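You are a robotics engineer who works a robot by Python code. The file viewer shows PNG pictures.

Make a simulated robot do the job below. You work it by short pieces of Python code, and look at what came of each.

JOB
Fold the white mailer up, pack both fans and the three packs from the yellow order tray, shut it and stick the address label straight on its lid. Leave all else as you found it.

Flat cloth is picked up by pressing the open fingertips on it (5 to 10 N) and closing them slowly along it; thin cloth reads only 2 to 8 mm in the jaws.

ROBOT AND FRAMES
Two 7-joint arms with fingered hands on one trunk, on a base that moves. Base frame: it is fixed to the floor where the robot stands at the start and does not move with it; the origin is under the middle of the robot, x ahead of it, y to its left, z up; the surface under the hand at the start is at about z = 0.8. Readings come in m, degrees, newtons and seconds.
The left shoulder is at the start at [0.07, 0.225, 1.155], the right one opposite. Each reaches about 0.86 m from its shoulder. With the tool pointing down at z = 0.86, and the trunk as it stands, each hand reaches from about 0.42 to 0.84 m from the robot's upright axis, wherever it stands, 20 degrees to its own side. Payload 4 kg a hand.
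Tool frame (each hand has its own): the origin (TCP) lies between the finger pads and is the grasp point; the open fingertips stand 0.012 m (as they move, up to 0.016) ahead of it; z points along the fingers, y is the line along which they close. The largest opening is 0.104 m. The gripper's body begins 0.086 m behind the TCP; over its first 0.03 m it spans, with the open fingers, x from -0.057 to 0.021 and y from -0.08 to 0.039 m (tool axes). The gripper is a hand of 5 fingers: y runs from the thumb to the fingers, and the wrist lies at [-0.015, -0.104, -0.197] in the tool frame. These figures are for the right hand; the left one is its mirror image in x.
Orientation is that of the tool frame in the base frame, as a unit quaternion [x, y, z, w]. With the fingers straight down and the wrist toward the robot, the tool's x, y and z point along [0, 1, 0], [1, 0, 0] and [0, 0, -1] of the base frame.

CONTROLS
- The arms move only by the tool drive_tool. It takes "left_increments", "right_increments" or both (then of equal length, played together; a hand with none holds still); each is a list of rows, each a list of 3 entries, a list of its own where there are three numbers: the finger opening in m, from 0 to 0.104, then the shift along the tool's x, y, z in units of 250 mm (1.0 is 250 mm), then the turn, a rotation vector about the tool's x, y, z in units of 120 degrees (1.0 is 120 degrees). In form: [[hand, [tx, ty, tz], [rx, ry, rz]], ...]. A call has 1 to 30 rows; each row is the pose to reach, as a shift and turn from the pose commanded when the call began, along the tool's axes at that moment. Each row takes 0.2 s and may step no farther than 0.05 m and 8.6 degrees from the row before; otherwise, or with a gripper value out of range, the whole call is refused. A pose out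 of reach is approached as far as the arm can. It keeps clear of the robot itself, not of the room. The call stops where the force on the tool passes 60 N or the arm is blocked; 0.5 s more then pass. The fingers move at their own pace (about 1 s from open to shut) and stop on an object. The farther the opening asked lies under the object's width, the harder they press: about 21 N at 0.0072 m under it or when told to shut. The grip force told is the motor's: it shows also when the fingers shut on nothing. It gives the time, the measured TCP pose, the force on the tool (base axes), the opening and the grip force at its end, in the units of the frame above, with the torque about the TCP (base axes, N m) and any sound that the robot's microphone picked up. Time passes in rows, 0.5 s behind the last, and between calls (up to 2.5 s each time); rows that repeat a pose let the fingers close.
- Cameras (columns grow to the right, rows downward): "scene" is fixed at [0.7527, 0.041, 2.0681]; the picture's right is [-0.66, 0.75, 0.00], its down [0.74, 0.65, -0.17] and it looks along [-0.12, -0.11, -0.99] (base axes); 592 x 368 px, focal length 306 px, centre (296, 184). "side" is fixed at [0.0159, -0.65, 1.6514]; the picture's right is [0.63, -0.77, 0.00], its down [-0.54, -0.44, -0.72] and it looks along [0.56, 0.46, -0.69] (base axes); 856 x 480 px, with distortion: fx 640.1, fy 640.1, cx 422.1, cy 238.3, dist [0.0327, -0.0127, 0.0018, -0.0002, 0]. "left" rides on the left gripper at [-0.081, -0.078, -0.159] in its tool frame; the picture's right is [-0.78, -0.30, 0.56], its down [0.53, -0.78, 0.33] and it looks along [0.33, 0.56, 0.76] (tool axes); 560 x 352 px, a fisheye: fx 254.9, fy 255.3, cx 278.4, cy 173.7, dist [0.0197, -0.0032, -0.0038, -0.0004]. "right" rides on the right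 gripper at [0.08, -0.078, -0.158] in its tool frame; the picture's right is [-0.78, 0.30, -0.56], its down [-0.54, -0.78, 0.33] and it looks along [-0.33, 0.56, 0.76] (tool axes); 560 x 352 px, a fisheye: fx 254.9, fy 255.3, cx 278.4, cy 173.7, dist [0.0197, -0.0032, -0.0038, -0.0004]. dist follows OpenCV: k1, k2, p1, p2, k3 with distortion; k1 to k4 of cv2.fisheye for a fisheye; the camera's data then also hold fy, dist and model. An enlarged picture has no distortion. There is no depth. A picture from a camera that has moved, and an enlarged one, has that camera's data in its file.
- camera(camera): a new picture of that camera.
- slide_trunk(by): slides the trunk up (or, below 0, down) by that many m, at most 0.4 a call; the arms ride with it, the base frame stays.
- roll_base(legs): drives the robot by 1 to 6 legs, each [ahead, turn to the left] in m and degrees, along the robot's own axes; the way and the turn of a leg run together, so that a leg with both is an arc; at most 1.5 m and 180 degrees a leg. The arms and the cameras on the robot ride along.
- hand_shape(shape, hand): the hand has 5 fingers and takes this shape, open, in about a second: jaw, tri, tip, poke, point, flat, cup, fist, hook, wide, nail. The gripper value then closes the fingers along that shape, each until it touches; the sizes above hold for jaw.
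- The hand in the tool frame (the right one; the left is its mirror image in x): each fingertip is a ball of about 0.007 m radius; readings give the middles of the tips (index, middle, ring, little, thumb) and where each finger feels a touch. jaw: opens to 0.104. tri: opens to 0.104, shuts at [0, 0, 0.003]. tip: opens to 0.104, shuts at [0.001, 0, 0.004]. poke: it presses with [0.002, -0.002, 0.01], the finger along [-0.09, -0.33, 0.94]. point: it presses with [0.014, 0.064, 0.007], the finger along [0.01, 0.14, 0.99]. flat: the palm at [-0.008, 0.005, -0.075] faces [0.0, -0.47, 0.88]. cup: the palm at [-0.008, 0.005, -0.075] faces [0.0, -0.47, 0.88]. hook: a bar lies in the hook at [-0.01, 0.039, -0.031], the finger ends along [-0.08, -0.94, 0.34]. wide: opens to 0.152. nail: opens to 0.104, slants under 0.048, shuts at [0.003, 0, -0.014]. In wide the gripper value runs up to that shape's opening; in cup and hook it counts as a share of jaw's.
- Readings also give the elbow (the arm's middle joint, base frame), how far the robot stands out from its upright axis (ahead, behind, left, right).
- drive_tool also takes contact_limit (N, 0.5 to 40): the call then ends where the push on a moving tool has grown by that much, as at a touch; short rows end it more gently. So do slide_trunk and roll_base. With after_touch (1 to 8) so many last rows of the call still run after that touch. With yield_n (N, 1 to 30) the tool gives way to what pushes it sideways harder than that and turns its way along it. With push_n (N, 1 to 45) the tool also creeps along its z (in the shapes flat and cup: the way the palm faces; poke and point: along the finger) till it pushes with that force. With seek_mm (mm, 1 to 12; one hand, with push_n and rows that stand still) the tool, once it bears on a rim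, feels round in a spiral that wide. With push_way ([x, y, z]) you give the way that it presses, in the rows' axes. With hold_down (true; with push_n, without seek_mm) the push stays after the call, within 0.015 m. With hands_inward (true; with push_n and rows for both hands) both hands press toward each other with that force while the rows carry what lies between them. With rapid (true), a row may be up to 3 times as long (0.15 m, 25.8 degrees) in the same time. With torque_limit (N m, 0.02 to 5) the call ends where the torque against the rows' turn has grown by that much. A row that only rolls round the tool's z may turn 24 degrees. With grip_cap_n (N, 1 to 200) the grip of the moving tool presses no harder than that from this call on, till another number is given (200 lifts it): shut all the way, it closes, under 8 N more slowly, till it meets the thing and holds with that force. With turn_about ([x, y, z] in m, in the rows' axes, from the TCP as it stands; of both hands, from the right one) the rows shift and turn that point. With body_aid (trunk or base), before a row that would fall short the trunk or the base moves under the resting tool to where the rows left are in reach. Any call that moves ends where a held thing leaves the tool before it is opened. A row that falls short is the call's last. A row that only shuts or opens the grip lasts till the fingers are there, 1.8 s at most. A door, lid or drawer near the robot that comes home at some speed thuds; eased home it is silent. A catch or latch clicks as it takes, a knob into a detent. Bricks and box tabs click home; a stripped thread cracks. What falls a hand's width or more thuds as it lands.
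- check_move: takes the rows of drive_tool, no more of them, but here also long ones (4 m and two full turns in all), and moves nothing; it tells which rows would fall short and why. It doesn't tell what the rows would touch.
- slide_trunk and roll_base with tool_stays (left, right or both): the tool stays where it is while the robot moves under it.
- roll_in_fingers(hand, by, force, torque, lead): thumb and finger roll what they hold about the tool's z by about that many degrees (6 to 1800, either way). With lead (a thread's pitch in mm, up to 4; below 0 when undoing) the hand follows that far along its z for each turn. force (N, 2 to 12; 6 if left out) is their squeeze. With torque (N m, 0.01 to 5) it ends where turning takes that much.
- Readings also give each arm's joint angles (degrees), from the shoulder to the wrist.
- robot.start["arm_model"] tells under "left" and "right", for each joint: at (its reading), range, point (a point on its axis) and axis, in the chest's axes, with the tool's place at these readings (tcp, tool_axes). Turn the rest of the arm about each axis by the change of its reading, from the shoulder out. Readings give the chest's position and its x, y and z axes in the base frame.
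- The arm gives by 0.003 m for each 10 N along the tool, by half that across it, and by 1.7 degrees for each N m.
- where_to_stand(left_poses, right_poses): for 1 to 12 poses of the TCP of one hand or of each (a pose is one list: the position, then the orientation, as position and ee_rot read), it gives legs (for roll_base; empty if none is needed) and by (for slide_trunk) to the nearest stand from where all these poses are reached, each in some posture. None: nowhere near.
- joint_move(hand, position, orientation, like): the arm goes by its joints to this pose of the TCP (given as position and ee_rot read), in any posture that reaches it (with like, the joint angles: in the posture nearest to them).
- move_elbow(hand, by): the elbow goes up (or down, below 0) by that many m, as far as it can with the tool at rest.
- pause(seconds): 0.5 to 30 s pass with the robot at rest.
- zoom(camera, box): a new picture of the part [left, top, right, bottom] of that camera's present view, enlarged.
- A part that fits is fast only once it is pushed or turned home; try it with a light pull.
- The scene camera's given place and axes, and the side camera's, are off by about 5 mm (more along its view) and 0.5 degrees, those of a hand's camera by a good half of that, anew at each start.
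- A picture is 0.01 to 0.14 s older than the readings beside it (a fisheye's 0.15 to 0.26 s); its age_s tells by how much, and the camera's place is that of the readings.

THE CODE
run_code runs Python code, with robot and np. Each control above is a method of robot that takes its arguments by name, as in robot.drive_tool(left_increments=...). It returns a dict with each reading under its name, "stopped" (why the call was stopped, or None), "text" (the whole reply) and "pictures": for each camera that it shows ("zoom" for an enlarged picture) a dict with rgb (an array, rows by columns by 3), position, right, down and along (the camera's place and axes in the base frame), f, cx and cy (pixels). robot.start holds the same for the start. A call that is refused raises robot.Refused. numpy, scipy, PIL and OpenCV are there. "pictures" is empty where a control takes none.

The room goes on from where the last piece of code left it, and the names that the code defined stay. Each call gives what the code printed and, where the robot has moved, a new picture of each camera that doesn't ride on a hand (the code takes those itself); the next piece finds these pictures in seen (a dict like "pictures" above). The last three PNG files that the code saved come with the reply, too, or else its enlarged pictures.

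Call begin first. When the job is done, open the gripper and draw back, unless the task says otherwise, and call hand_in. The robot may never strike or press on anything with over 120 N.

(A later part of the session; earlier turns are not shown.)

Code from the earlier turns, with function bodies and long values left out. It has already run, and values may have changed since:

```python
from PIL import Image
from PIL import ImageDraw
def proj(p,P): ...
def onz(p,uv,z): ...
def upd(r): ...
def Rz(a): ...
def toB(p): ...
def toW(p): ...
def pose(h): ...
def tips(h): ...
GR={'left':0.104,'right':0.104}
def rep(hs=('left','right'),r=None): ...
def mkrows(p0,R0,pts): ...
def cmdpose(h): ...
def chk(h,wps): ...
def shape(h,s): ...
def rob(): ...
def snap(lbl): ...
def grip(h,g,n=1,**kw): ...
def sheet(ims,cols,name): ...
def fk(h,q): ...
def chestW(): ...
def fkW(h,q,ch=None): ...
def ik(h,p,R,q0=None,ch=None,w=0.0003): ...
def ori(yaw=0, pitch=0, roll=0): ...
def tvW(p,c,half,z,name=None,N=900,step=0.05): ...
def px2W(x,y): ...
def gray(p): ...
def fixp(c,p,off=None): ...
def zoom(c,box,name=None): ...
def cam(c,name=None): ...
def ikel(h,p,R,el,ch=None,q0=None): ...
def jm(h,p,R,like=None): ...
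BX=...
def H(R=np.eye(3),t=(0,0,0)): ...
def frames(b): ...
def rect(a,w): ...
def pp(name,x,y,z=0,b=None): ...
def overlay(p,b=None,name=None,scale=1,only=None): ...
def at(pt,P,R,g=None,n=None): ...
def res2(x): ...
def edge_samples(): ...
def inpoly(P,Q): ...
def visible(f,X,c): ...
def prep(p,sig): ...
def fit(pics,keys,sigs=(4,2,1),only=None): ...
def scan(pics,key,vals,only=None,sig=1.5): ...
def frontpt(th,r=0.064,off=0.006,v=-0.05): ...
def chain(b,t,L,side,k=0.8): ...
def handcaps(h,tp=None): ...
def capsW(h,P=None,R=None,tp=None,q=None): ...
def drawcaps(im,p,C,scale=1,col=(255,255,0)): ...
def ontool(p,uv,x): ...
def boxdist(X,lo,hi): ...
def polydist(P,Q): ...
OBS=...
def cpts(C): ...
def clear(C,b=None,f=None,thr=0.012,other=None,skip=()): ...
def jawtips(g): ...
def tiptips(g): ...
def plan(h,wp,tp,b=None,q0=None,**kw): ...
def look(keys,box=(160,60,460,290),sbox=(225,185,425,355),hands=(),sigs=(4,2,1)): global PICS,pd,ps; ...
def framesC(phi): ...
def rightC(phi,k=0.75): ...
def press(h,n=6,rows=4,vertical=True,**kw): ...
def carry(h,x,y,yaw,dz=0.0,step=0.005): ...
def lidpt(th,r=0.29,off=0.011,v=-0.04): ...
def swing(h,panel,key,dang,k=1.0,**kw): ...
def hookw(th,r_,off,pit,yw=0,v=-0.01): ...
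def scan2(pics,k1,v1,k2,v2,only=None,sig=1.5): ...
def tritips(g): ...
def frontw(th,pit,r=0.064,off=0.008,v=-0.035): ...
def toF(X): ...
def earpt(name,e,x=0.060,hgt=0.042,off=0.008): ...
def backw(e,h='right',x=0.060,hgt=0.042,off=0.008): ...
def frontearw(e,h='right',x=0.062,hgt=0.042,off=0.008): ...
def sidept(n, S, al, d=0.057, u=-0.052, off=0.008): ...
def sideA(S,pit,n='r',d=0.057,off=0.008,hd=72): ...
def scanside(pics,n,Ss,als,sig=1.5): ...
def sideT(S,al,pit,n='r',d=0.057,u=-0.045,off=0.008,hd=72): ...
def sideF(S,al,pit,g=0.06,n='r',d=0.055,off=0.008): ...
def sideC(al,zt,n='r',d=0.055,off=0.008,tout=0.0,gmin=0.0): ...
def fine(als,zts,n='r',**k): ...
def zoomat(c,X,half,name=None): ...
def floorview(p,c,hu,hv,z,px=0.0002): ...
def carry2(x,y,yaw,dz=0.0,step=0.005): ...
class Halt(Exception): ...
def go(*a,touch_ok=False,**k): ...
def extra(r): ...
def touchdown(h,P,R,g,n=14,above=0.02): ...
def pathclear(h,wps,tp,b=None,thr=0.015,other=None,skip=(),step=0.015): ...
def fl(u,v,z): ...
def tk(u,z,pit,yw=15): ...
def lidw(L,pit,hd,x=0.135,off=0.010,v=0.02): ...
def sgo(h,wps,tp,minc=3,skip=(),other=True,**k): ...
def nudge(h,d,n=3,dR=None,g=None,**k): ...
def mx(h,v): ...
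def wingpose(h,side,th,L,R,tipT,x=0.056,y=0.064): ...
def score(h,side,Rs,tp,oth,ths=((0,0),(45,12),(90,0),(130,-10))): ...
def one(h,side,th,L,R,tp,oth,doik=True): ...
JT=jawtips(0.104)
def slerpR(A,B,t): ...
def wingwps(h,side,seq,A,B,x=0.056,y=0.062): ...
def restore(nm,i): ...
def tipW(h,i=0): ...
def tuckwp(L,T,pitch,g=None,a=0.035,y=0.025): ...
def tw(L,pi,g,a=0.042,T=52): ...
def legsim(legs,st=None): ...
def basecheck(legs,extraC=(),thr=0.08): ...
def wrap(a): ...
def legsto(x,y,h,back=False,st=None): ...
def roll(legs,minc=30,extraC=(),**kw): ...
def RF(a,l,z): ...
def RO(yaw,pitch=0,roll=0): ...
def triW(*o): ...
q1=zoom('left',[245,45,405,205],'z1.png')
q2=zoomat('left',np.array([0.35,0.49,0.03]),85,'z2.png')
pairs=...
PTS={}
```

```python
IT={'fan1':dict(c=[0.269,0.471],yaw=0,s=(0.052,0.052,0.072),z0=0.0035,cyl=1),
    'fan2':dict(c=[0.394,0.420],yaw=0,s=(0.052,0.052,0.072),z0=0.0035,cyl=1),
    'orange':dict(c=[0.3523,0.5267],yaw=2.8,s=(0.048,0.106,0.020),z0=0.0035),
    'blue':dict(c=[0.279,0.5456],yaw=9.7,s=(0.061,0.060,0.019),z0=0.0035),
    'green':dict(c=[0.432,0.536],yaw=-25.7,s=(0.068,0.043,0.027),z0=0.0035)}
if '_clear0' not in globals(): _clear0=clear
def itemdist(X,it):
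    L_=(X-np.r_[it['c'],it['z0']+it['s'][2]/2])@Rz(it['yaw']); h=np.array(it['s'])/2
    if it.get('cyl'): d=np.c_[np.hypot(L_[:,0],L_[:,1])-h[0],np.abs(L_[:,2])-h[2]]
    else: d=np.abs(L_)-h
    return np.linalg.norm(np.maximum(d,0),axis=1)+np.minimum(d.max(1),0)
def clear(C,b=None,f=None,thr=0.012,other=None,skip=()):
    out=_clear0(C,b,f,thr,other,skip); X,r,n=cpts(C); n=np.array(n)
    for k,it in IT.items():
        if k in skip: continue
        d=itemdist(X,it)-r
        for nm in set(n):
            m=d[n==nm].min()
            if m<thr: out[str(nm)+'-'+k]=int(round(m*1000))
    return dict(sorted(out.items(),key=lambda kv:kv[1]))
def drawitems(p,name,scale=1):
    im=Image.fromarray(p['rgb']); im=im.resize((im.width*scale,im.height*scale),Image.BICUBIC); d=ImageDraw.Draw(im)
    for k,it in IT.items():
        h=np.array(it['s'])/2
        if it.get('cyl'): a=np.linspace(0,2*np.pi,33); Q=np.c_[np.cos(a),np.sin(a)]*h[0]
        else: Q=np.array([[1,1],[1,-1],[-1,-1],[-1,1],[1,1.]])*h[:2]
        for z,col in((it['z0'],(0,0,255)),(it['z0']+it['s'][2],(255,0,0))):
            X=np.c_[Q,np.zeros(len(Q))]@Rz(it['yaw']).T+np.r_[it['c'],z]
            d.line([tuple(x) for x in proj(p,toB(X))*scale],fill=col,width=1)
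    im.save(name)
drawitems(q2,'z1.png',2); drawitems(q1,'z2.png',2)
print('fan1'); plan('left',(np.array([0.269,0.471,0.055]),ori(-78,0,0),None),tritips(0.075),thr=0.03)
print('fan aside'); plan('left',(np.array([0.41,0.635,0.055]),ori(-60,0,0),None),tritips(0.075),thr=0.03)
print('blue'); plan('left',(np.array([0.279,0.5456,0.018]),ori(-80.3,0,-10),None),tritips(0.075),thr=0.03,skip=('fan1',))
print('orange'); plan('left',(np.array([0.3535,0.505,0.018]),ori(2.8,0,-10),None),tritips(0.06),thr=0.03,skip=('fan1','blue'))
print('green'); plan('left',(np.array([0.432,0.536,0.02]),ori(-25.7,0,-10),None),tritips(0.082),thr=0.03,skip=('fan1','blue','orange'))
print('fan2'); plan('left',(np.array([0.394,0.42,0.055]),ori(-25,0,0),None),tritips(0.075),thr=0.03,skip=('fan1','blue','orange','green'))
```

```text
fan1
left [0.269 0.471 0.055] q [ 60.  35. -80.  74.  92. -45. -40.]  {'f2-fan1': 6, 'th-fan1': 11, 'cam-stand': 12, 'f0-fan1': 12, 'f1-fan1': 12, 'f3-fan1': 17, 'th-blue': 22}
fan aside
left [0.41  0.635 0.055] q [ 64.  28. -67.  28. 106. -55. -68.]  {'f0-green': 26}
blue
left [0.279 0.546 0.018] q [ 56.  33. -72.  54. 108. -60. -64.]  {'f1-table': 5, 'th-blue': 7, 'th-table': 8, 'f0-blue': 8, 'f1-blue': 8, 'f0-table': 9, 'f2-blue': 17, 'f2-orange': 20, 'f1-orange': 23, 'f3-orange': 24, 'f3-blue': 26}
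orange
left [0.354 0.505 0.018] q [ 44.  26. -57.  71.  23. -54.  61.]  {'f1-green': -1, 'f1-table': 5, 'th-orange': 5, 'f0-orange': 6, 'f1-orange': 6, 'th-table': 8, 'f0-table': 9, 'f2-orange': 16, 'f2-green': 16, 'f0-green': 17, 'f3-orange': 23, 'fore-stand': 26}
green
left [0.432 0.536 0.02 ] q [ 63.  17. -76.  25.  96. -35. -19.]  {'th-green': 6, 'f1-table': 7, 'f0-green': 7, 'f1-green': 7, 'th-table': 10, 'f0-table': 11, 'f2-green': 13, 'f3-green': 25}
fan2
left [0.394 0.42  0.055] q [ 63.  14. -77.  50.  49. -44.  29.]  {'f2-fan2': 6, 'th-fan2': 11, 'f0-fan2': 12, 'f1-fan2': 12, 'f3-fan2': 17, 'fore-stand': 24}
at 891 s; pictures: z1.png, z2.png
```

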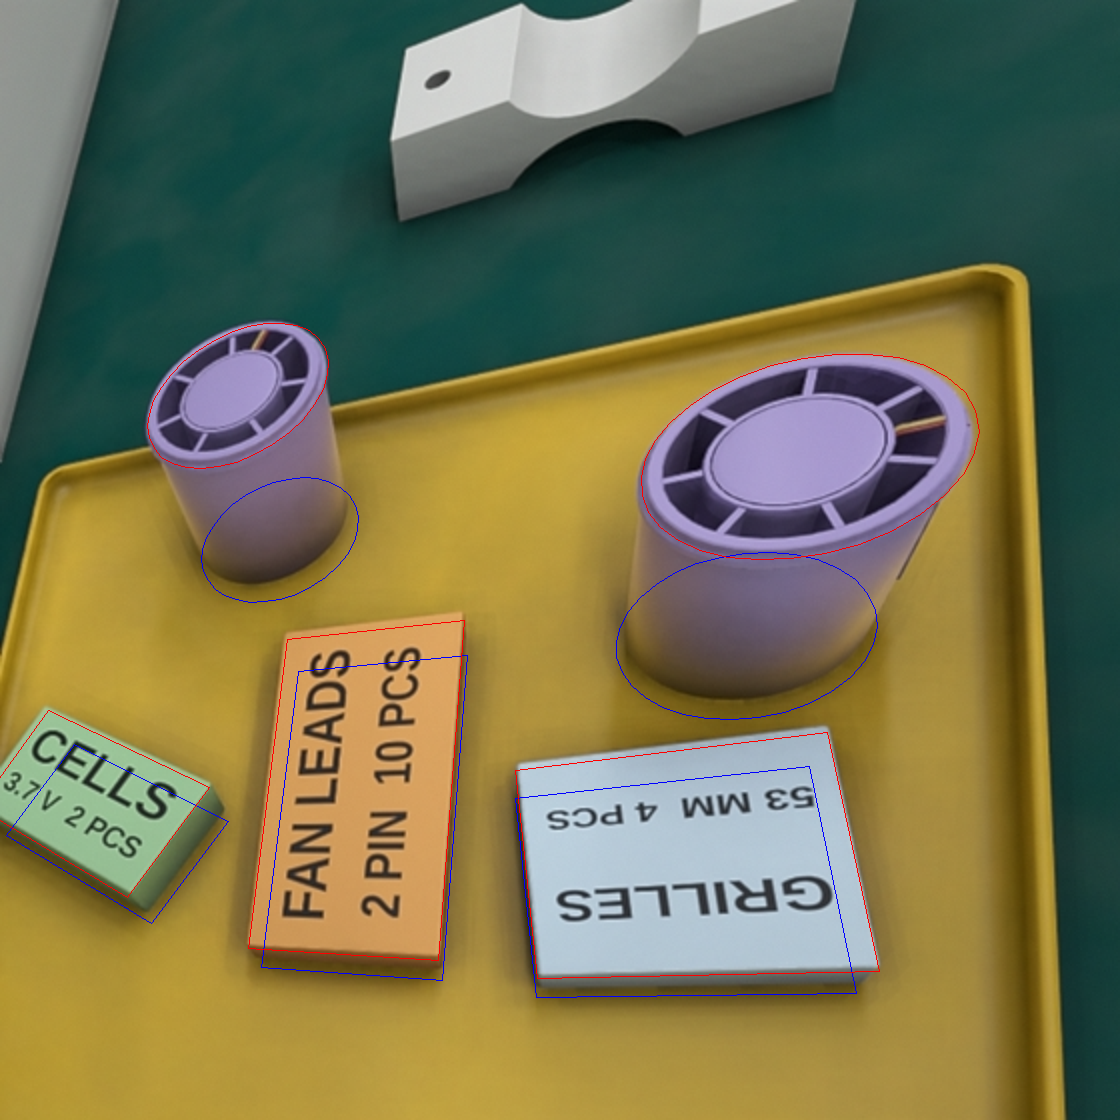

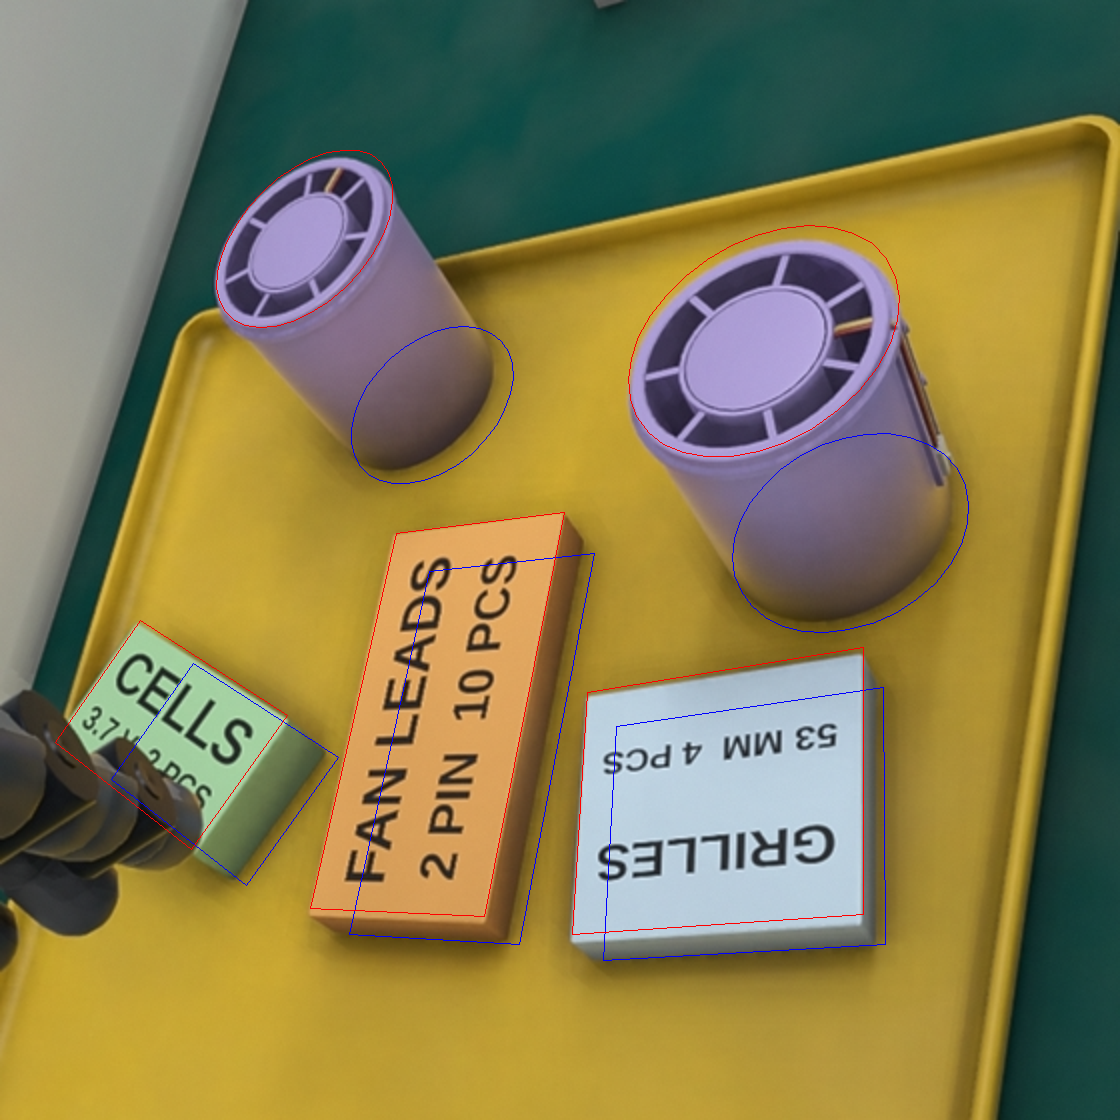

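```python
for k,hgt in(('fan1',0.067),('fan2',0.067),('orange',0.016),('blue',0.014),('green',0.022)):
    IT[k]['z0']=0.008; IT[k]['s']=IT[k]['s'][:2]+(hgt,)
def chest_at(x,y,h):
    c,C=chestW(); (x0,y0),h0=rob(); M=Rz(h-h0); return np.array([x,y,0])+M@(c-np.array([x0,y0,0])),M@C
def planat(h,wp,tp,st,q0=None,**kw):
    ch=chest_at(*st); q,e,ea=ik(h,wp[0],wp[1],q0,ch); pts=fkW(h,q,ch)[2]
    C=capsW(h,wp[0],wp[1],tp)+[('fore',pts[3],pts[5],0.045),('upper',pts[1],pts[3],0.055)]
    print(np.array(wp[0]).round(3),'q',q.round(0),'elbow',pts[3].round(2),('ERR',e,ea) if e>0.002 or ea>1 else '',clear(C,**kw))
BX.update(x=-0.0135,y=-0.0155,yaw=0.5,B=87.5,F=87,wl=93,wr=93)
Bs=(-0.50,0.30,-35)
for nm,uv,z,hd,g in[('blue',(0.02,-0.055),0.013,-90,0.075),('green',(-0.038,-0.055),0.016,-90,0.082),('orange',(0.0,0.02),0.013,-90,0.06),('fan',(0.035,0.068),0.05,-35,0.07),('fan',(-0.03,0.068),0.05,-35,0.07)]:
    print(nm,end=' '); planat('left',(fl(uv[0],uv[1],z),ori(hd+BX['yaw'],0,0)),tritips(g),Bs,thr=0.025,skip=('floor','table'))
```

```text
blue [ 0.007 -0.07   0.016] q [ 60.  12. -84.  55.  76. -37. -16.] elbow [-0.05  0.32  0.31]  {'f1-Ir': -6, 'f1-eBr': 0, 'f0-Ir': 1, 'f1-Sr': 3, 'f0-eBr': 7, 'f0-Sr': 10, 'fore-wl': 12, 'f3-B': 14, 'f3-L': 14, 'f0-eFr': 14, 'f1-Ar': 14, 'palm-L': 16, 'palm-B': 18, 'f0-Ar': 18}
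green [-0.051 -0.071  0.019] q [ 56.  14. -80.  68.  59. -42.  -0.] elbow [-0.06  0.34  0.29]  {'f1-Ir': -8, 'f1-eFr': -2, 'f0-Ir': 0, 'f1-Sr': 1, 'f0-eFr': 6, 'f0-Sr': 9, 'f1-Ar': 11, 'f0-Ar': 15}
orange [-0.014  0.004  0.016] q [ 53.  26. -78.  78.  62. -41.  -5.] elbow [-0.04  0.41  0.29]  {'cuff-wl': 5, 'fore-wl': 10, 'fore-stand': 10, 'upper-stand': 24}
fan [0.021 0.053 0.053] q [ 42.  27. -64.  95.  17. -73.  61.] elbow [-0.07  0.43  0.25]  {'f1-B': -8, 'f1-L': -8, 'palm-wl': -7, 'f0-B': 6, 'f3-wl': 6, 'f0-L': 7, 'f2-B': 8, 'f2-L': 8, 'f3-L': 9, 'th-Il': 9, 'f3-B': 11, 'th-Al': 11, 'th-eFl': 14, 'f3-Il': 15, 'th-eBl': 16, 'f3-Al': 17, 'th-Sl': 18, 'f2-Il': 21, 'f3-eBl': 22, 'f3-Sl': 23, 'f2-Al': 24}
fan [-0.044  0.052  0.053] q [ 38.  25. -65. 103.  11. -81.  66.] elbow [-0.08  0.43  0.23]  {'th-F': 2, 'th-Il': 9, 'th-Al': 11, 'th-eFl': 15, 'f3-Il': 15, 'f3-Al': 17, 'th-Sl': 18, 'f2-Il': 21, 'f3-Sl': 23, 'f2-Al': 24}
at 891 s; pictures: none, as the robot has not moved
```

```python
Bs=(-0.60,0.10,-12)
for nm,uv,z,hd,g in[('orange',(-0.0,-0.048),0.012,-90,0.058),('blue',(0.026,0.025),0.012,-85,0.07),('green',(-0.002,-0.048),0.03,0,0.078),('fan',(-0.024,0.006),0.055,-10,0.066),('fan',(-0.024,0.064),0.055,-10,0.066)]:
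    print(nm,end=' '); planat('left',(fl(uv[0],uv[1],z),ori(hd+BX['yaw'],0,0)),tritips(g),Bs,thr=0.02,skip=('floor','table'))
```

```text
orange [-0.013 -0.063  0.015] q [ 60.   6. -80.  44.  95. -47. -54.] elbow [-0.2   0.26  0.31]  {'f1-Ir': 4, 'f1-eBr': 10, 'f0-Ir': 11, 'f1-Sr': 13, 'f1-eFr': 15, 'f0-eFr': 17}
blue [0.012 0.01  0.015] q [ 60.  17. -79.  52.  96. -46. -52.] elbow [-0.19  0.32  0.31]  {'cuff-wl': -14, 'fore-wl': -2, 'f3-B': 6, 'f3-L': 6, 'palm-L': 10, 'palm-B': 13}
green [-0.015 -0.064  0.033] q [ 55.   2. -80.  65.  18. -75.  82.] elbow [-0.22  0.24  0.28]  {'th-F': 13, 'f1-B': 18}
fan [-0.038 -0.01   0.058] q [ 48.  15. -71.  86.  15. -78.  69.] elbow [-0.23  0.32  0.26]  {'th-F': 2}
fan [-0.038  0.048  0.058] q [ 43.  24. -66.  95.  15. -77.  66.] elbow [-0.25  0.37  0.25]  {'th-F': 2, 'f3-Al': 17, 'f3-Il': 17}
at 891 s; pictures: none, as the robot has not moved
```

```python
for nm,uv,z,hd,pi,g in[('blue',(-0.036,0.025),0.012,-90,0,0.07),('fan',(0.026,0.004),0.056,0,10,0.066),('fan',(0.026,0.062),0.056,0,10,0.066),('fan',(0.026,0.062),0.056,15,10,0.066)]:
    print(nm,end=' '); planat('left',(fl(uv[0],uv[1],z),ori(hd+BX['yaw'],pi,0)),tritips(g),Bs,thr=0.02,skip=('floor','table'))
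print('fan1'); plan('left',(np.array([0.269,0.471,0.061]),ori(-85,10,0),None),tritips(0.075),thr=0.03)
print('fan aside'); plan('left',(np.array([0.40,0.635,0.061]),ori(-50,10,0),None),tritips(0.075),thr=0.03)
print('fan2'); plan('left',(np.array([0.394,0.42,0.061]),ori(-30,10,0),None),tritips(0.075),thr=0.03,skip=('fan1','blue','orange','green'))
```

```text
blue [-0.05   0.009  0.015] q [ 58.  23. -83.  69.  90. -44. -44.] elbow [-0.2   0.36  0.3 ]  {}
fan [ 0.012 -0.011  0.059] q [ 49.  11. -73.  78.   3. -77.  80.] elbow [-0.23  0.29  0.26]  {'f1-B': 0, 'f1-L': 0, 'f0-B': 5, 'f0-L': 6}
fan [0.012 0.047 0.059] q [ 44.  19. -67.  87.   2. -77.  76.] elbow [-0.24  0.35  0.24]  {'f1-B': 0, 'f1-L': 0, 'f0-B': 5, 'f0-L': 6, 'f3-Il': 18, 'f3-wl': 19, 'f3-Al': 19}
fan [0.012 0.047 0.059] q [ 50.  15. -74.  81.   4. -88.  92.] elbow [-0.23  0.32  0.26]  {'f0-B': 4, 'f1-B': 4, 'f1-L': 4, 'f0-L': 5, 'f3-Al': 19, 'f3-Il': 20}
fan1
left [0.269 0.471 0.061] q [ 54.  36. -71.  71. 105. -48. -62.]  {'th-fan1': 9, 'f2-fan1': 12, 'f0-fan1': 12, 'f1-fan1': 12, 'th-blue': 21, 'f3-fan1': 22}
fan aside
left [0.4   0.635 0.061] q [ 55.  40. -65.  51. 107. -39. -54.]  {}
fan2
left [0.394 0.42  0.061] q [ 53.  18. -62.  59.  36. -39.  24.]  {'th-fan2': 9, 'f2-fan2': 12, 'f0-fan2': 12, 'f1-fan2': 12, 'fore-stand': 16, 'f3-fan2': 22}
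at 891 s; pictures: none, as the robot has not moved
```

```python
shape('left','tri')
Rf=ori(-85,10,0); Pf=np.array([0.269,0.471,0.058])
sgo('left',[(np.array([0.33,0.58,0.16]),ori(-70,8),0.08),(Pf+[0,0.004,0.06],Rf,0.078)],tritips(0.08),minc=10)
qa=zoomat('left',np.array([0.269,0.471,0.06]),70); drawitems(qa,'z1.png',2)
print(tipW('left',0),tipW('left',1),tipW('left',4))
```

```text
left path 17 {}
left p [0.2691 0.4739 0.1185] z [ 0.02 -0.17 -0.99] y [ 0.08 -0.98  0.17] F [-0.4  0.1 -0.4] w 0.08 gf 0.0 q [59.4, 39.2, -71.4, 77.7, 104.6, -50.2, -55.0]
px [318. 240.]
[0.264  0.4271 0.1223] [0.2827 0.4282 0.122 ] [0.2652 0.5202 0.1071]
at 895 s; pictures: scene, side, z1.png
```

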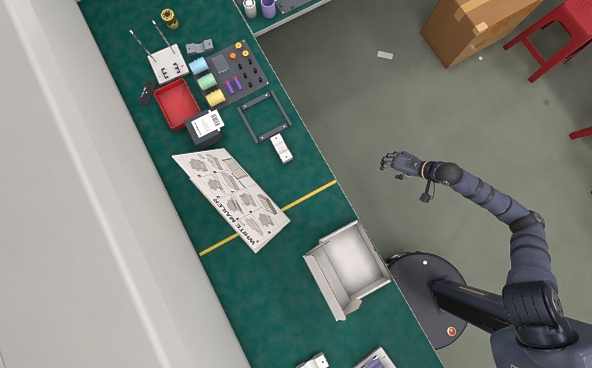

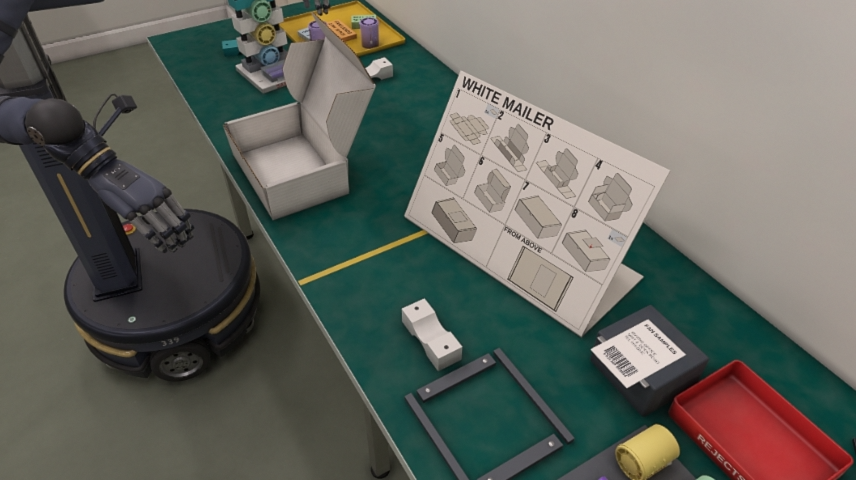

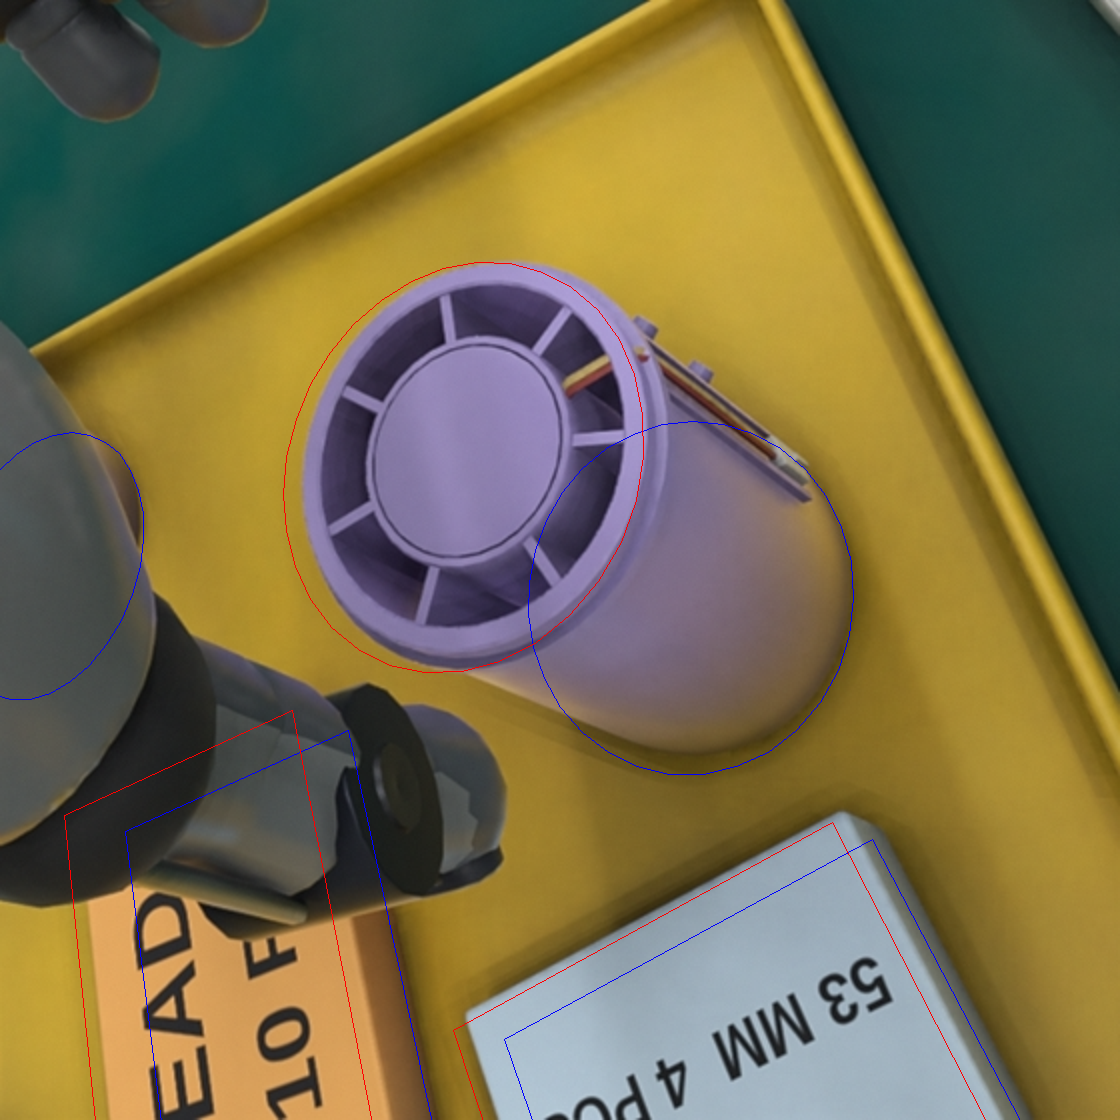

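```python
Pf=np.array([0.268,0.470,0.054])
r=go(left=[(Pf,Rf,0.075)],step=0.008,contact_limit=3)
f0=np.array(upd(robot.pause(seconds=1.5))['left_mean force'])
r=grip('left',0.03,3,grip_cap_n=8); print(extra(r)); rep('left')
r=go(left=[(Pf+[0,0,0.01],Rf,0.03),(Pf+[0,0,0.05],Rf,0.03)],step=0.008)
f1=np.array(upd(robot.pause(seconds=2))['left_mean force']); print(f0,f1)
qa=zoomat('left',pose('left')[0]+[0,0,-0.01],75,'z1.png')
```

```text
left p [0.2677 0.468  0.0539] z [ 0.02 -0.17 -0.98] y [ 0.08 -0.98  0.17] F [-0.2  0.7  0.2] w 0.0763 gf 0.0 q [53.2, 34.7, -70.2, 69.7, 104.9, -47.6, -63.2]
left_mean force: [0.08, -0.09, -0.06] | left_touch: [[-0.0081, 0.0208, 0.0029], [0.0079, 0.0222, 0.0028], -, -, [0.0011, -0.029, 0.0044]] | right_mean force: [0.02, 0.07, -0.1]
left p [0.2676 0.4679 0.0541] z [ 0.02 -0.17 -0.98] y [ 0.08 -0.98  0.17] F [ 1.3 -0.7  0.7] w 0.0437 gf 8.2 q [53.3, 34.7, -70.2, 69.8, 104.8, -47.6, -63.1]
  > left_touch: [[-0.0085, 0.0216, 0.0028], [0.0077, 0.0222, 0.0026], -, -, [0.001, -0.0291, 0.0045]]
left p [0.2682 0.4717 0.1041] z [ 0.01 -0.18 -0.98] y [ 0.09 -0.98  0.18] F [-0.3 -0.  -0.4] w 0.0438 gf 8.3 q [57.7, 38.2, -71.0, 75.8, 105.1, -49.5, -57.1]
[-0.05 -0.05  0.  ] [-0.12 -0.17 -0.52]
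px [289. 225.]
at 905 s; pictures: scene, side, z1.png
```

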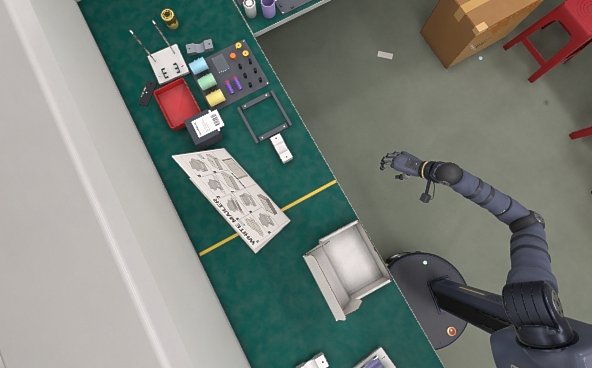

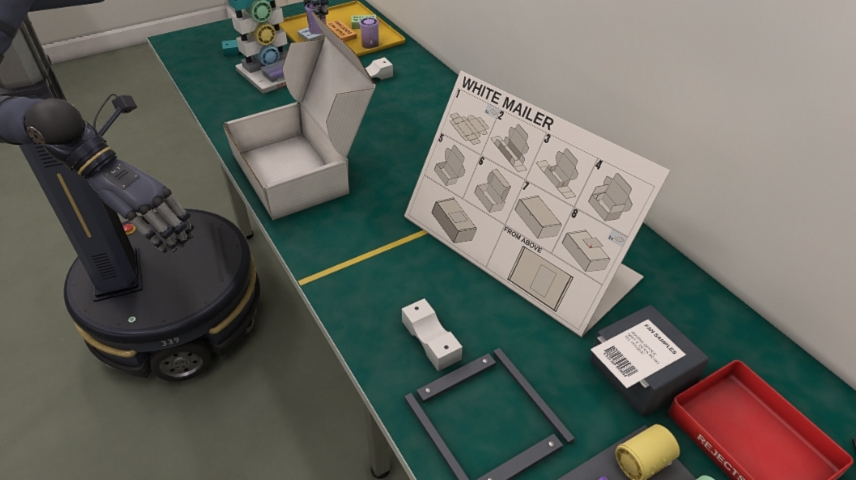

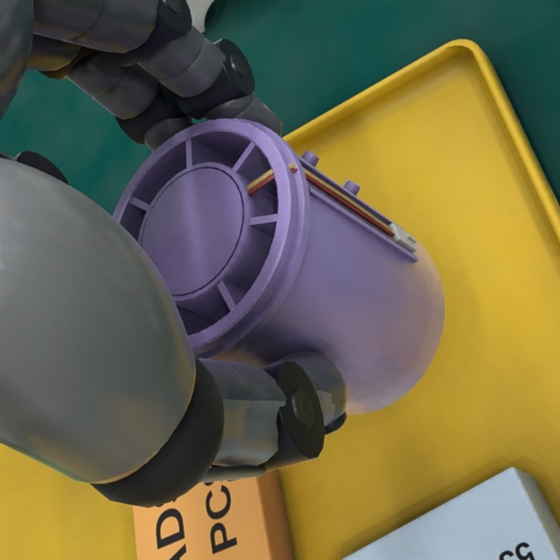

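```python
Ra_=ori(-45,10,0); Pa=np.array([0.39,0.635,0.054])
del IT['fan1']
sgo('left',[(np.array([0.29,0.56,0.115]),ori(-70,10),0.03),(Pa+[0,0,0.05],Ra_,0.03)],tritips(0.05),minc=10,step=0.02)
cam('left','z1.png')
r=go(left=[(Pa+[0,0,0.008],Ra_,0.03)],step=0.01,contact_limit=2.5)
r=go(left=[(Pa+[0,0,-0.004],Ra_,0.03)],step=0.002,contact_limit=1.5,touch_ok=True)
cam('left','z2.png')
```

```text
left path 16 {}
  > left_touch: [[-0.0072, 0.0205, 0.0028], [0.0078, 0.0216, 0.0022], -, -, [0.0012, -0.0294, 0.0038]]
left p [0.3901 0.6364 0.1043] z [ 0.12 -0.11 -0.99] y [ 0.7  -0.69  0.17] F [ 1.   0.3 -1.3] w 0.0437 gf 7.9 q [58.3, 47.5, -69.4, 65.8, 95.5, -35.2, -32.5]
  > left_touch: [[-0.0073, 0.021, 0.0046], [0.0079, 0.0216, 0.0034], -, -, [0.001, -0.0292, 0.0037]]
left p [0.3902 0.6345 0.0629] z [ 0.12 -0.12 -0.99] y [ 0.7  -0.7   0.17] F [-0.1 -0.6 -0.6] w 0.0425 gf 7.8 q [54.6, 43.5, -68.2, 59.1, 100.2, -33.0, -41.0]
  > left_touch: [[-0.0067, 0.0205, 0.0033], [0.0082, 0.0231, 0.0032], -, -, [0.0007, -0.0288, 0.0031]] | stopped in row 7 (left hand): the force on the tool changed by as much as was asked; the commanded pose now lies on the row's line, as far along as the tool got
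  STOPPED stopped in row 7 (left hand): the force on the tool changed by as much as was asked; the commanded pose now lies on the row's line, as far along as the tool got
left p [0.389  0.6342 0.0538] z [ 0.13 -0.12 -0.98] y [ 0.69 -0.7   0.18] F [-0.5  0.5 -0.3] w 0.0436 gf 7.9 q [53.5, 42.9, -67.2, 58.0, 100.9, -32.4, -43.0]
at 912 s; pictures: scene, side, z1.png, z2.png
```

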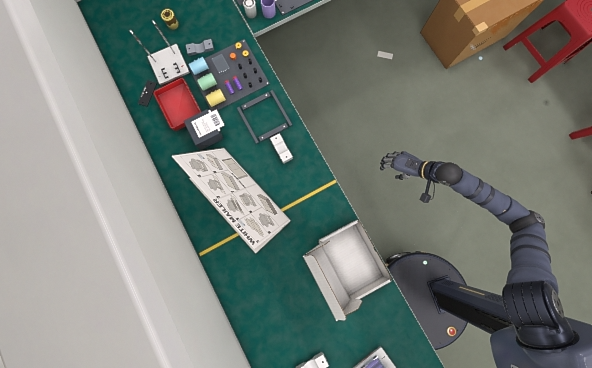

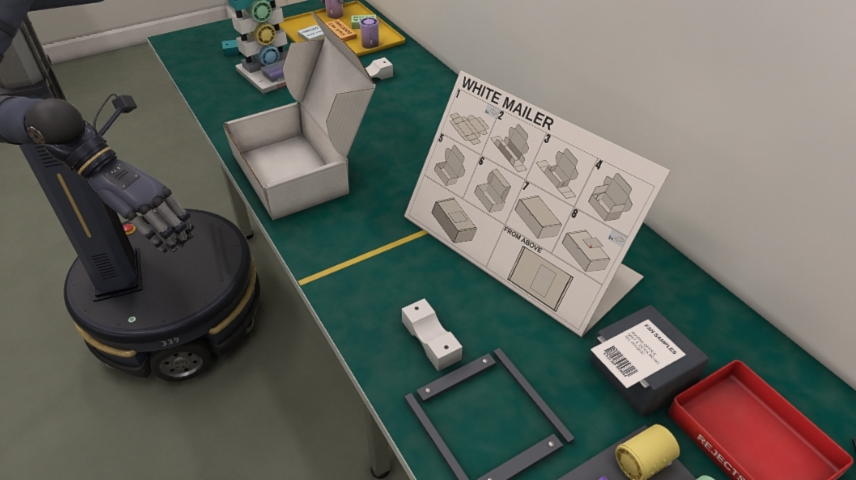

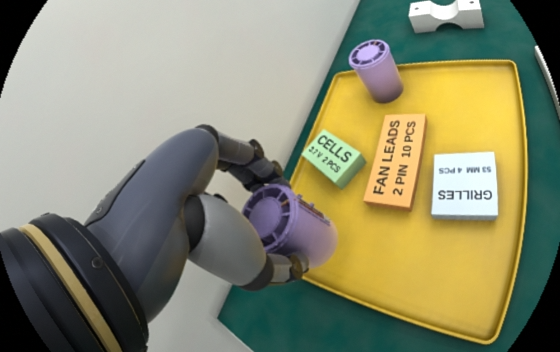

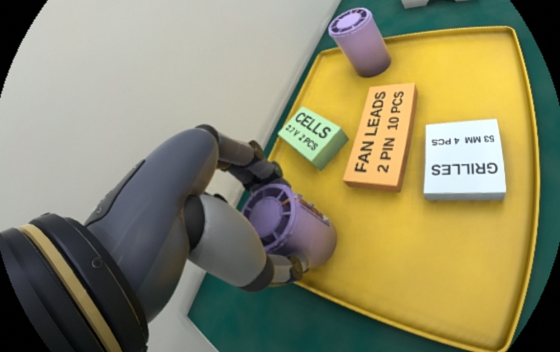

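```python
r=grip('left',0.068,3)
P,R=cmdpose('left'); r=go(left=[(P+[0,0,0.06],R,0.07)],step=0.012)
IT['fan1']=dict(c=[0.389,0.634],yaw=0,s=(0.051,0.051,0.067),z0=0.006,cyl=1)
IT['blue']['c']=[0.2785,0.5445]
Rb=ori(-80.3,1.0,0); Pb=np.array([0.2785,0.5445,0.016])
sgo('left',[(np.array([0.32,0.58,0.12]),ori(-65,5),0.08),(Pb+[0,0,0.035],Rb,0.08)],tritips(0.08),minc=8)
qa=zoomat('left',Pb,80); drawitems(qa,'z1.png',2)
```

```text
left p [0.3894 0.6339 0.1149] z [ 0.13 -0.13 -0.98] y [ 0.69 -0.7   0.18] F [ 0.3 -0.7 -0.4] w 0.0702 gf 0.0 q [58.4, 47.8, -68.4, 66.6, 95.4, -36.1, -32.4]
left path 12 {}
left p [0.2795 0.5451 0.0516] z [-0.   -0.02 -1.  ] y [ 0.17 -0.98  0.02] F [-0.2 -0.5 -1.1] w 0.0803 gf 0.0 q [55.8, 41.2, -72.6, 71.8, 99.3, -50.7, -55.6]
px [306. 228.]
at 917 s; pictures: scene, side, z1.png
```

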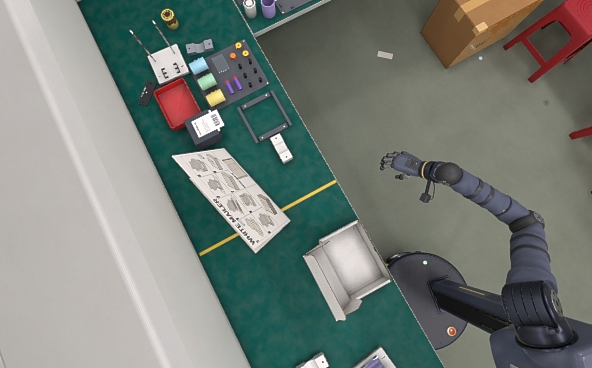

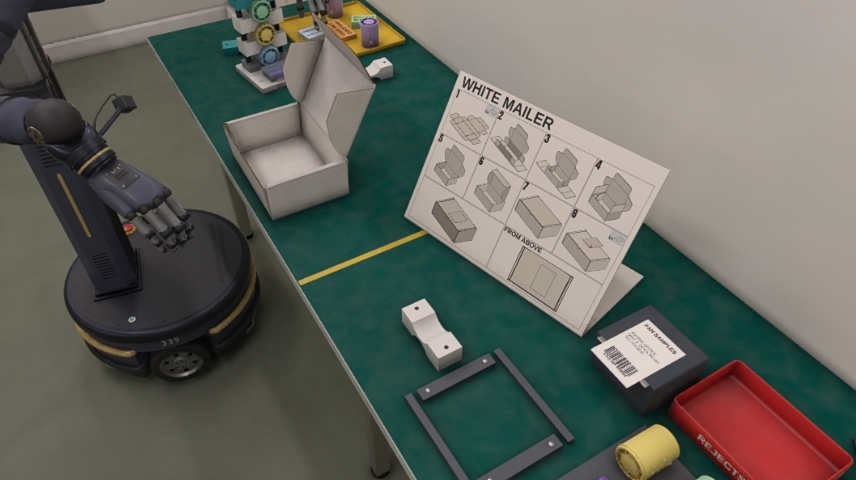

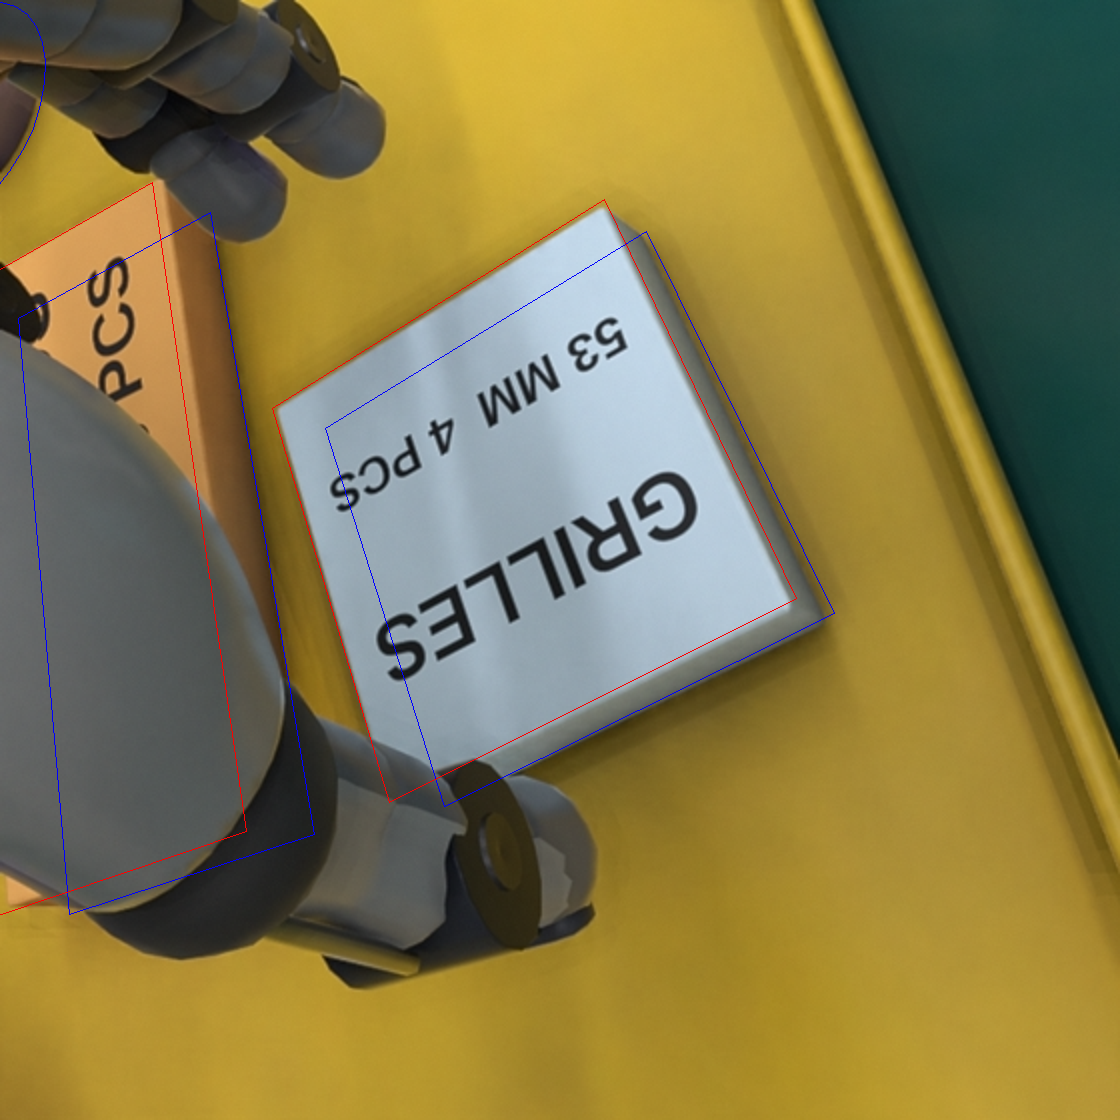

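```python
def pickflat(P,R,g,gc,cap=8,zmin=0.010):
    go(left=[((P[0],P[1],0.024),R,g)],step=0.008,contact_limit=3,quiet=True)
    r=go(left=[((P[0],P[1],zmin),R,g)],step=0.002,contact_limit=2.5,touch_ok=True)
    z=pose('left')[0][2]
    if z>0.022: raise Halt('touched high')
    Pc=np.array([P[0],P[1],z+0.0015]); go(left=[(Pc,R,g)],quiet=True)
    r=grip('left',gc,3,grip_cap_n=cap); print(extra(r)); rep('left')
    go(left=[(Pc+[0,0,0.008],R,gc),(Pc+[0,0,0.05],R,gc)],step=0.008)
    print('weight',upd(robot.pause(seconds=2))['left_mean force']); return Pc
Pb=np.array([0.2785,0.5452,0.016])
Pc=pickflat(Pb,Rb,0.076,0.04)
qa=zoomat('left',pose('left')[0],80,'z1.png')
```

```text
> left_touch: [-, -, -, -, [-0.0039, -0.0524, 0.0113]] | stopped in row 7 (left hand): the force on the tool changed by as much as was asked; the commanded pose now lies on the row's line, as far along as the tool got
  STOPPED stopped in row 7 (left hand): the force on the tool changed by as much as was asked; the commanded pose now lies on the row's line, as far along as the tool got
left p [0.2782 0.5438 0.0147] z [ 0.01 -0.01 -1.  ] y [ 0.17 -0.99  0.01] F [0.2 0.7 0.8] w 0.0762 gf 0.1 q [53.2, 38.7, -73.4, 67.2, 99.8, -47.6, -59.8]
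left_mean force: [-0.12, -0.16, 0.0] | left_touch: [[-0.0082, 0.0304, 0.0049], [0.0086, 0.0295, 0.004], -, -, [0.0004, -0.0305, 0.0032]] | right_mean force: [-0.3, -0.09, -0.18]
left p [0.2776 0.5452 0.016 ] z [-0.   -0.02 -1.  ] y [ 0.17 -0.98  0.02] F [ 0.5 -0.5  0.5] w 0.0566 gf 7.9 q [53.1, 38.6, -72.7, 66.3, 101.2, -48.7, -60.8]
  > left_touch: [[-0.0098, 0.0299, 0.0038], [0.0084, 0.0295, 0.0043], -, -, [0.0001, -0.0309, 0.0026]]
left p [0.2792 0.5455 0.0672] z [-0.   -0.01 -1.  ] y [ 0.16 -0.99  0.01] F [ 0.8 -0.8 -0.3] w 0.0566 gf 8.3 q [56.9, 42.0, -72.2, 73.4, 98.9, -52.2, -54.2]
weight [0.23, 0.17, -0.28]
px [281. 219.]
at 927 s; pictures: scene, side, z1.png
```

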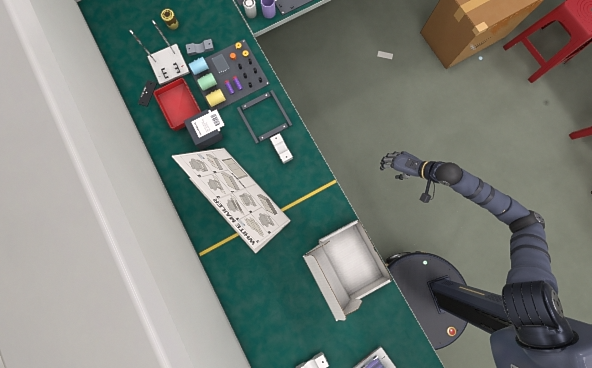

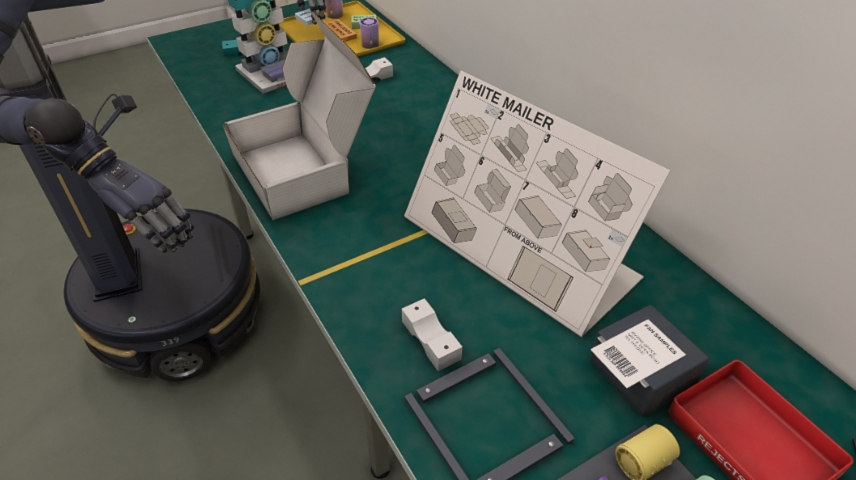

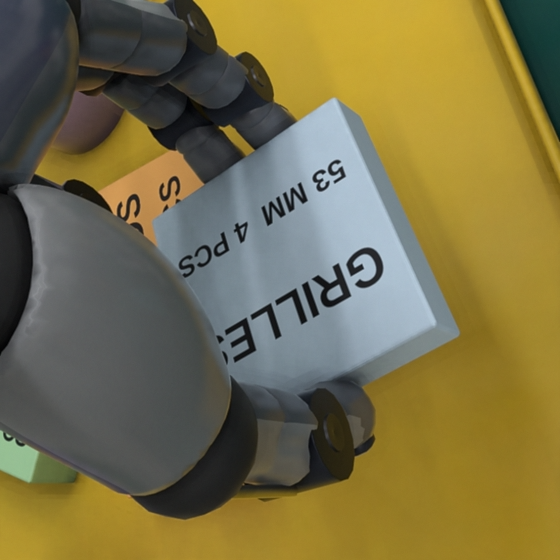

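```python
del IT['blue']
As=(-0.327,0.457,-10)
def travel(tp,pitch=0,hd=-50): 
    P,R=cmdpose('left'); g=GR['left']
    sgo('left',[(np.array([P[0],P[1],max(P[2],0.14)]),R,g),(RF(0.48,0.25,0.19),RO(hd,pitch),g)],tp,minc=8,step=0.025,skip=('floor','table'))
def AtoB():
    roll([[-0.34,0]],minc=15); roll(legsto(*Bs),minc=25)
def BtoA():
    (x,y),h=rob(); a=np.radians(As[2]); x1,y1=As[0]-0.36*np.cos(a),As[1]-0.36*np.sin(a)
    roll(legsto(x1,y1,As[2],back=True),minc=25)
    (x,y),h=rob(); d=np.hypot(As[0]-x,As[1]-y); t=np.degrees(np.arctan2(As[1]-y,As[0]-x))
    roll([[0,float(wrap(t-h))],[float(d),0]],minc=15)
travel(tritips(0.06))
AtoB()
look(['x','y','yaw'],box=(160,0,460,240),hands=('left',),sigs=(2,1)); overlay(PICS[2],name='z2.png',scale=2)
```

```text
left path 14 {}
  > left_touch: [[-0.0085, 0.0296, 0.0039], [0.0097, 0.0296, 0.0046], -, -, [-0.0001, -0.031, 0.0025]]
left p [0.1871 0.6218 0.1884] z [ 0.01 -0.   -1.  ] y [ 0.5  -0.87  0.01] F [ 0.2  0.7 -0.7] w 0.0564 gf 8.0 q [60.0, 71.7, -70.7, 114.6, 84.3, -48.4, -10.9]
base end [-0.662  0.515 -9.8  ] max u -0.327 {'f0-stand': 66, 'f1-stand': 73}
robot (array([-0.6633,  0.515 ]), -10.2) None left_touch: [[-0.0088, 0.0295, 0.0041], [0.0086, 0.0293, 0.0039], -, -, [0.0002, -0.0306, 0.003]]
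base end [ -0.6   0.1 -12. ] max u -0.6 {'f3-wl': 76, 'f1-wl': 78}
robot (array([-0.5953,  0.1017]), -10.599999999999998) None left_touch: [[-0.0092, 0.0299, 0.0035], [0.0084, 0.0308, 0.0033], -, -, [0.0007, -0.0312, 0.0029]]
{'x': -0.0131, 'y': -0.0132, 'yaw': 0.2} 1094
at 940 s; pictures: scene, side, z1.png, z2.png
```

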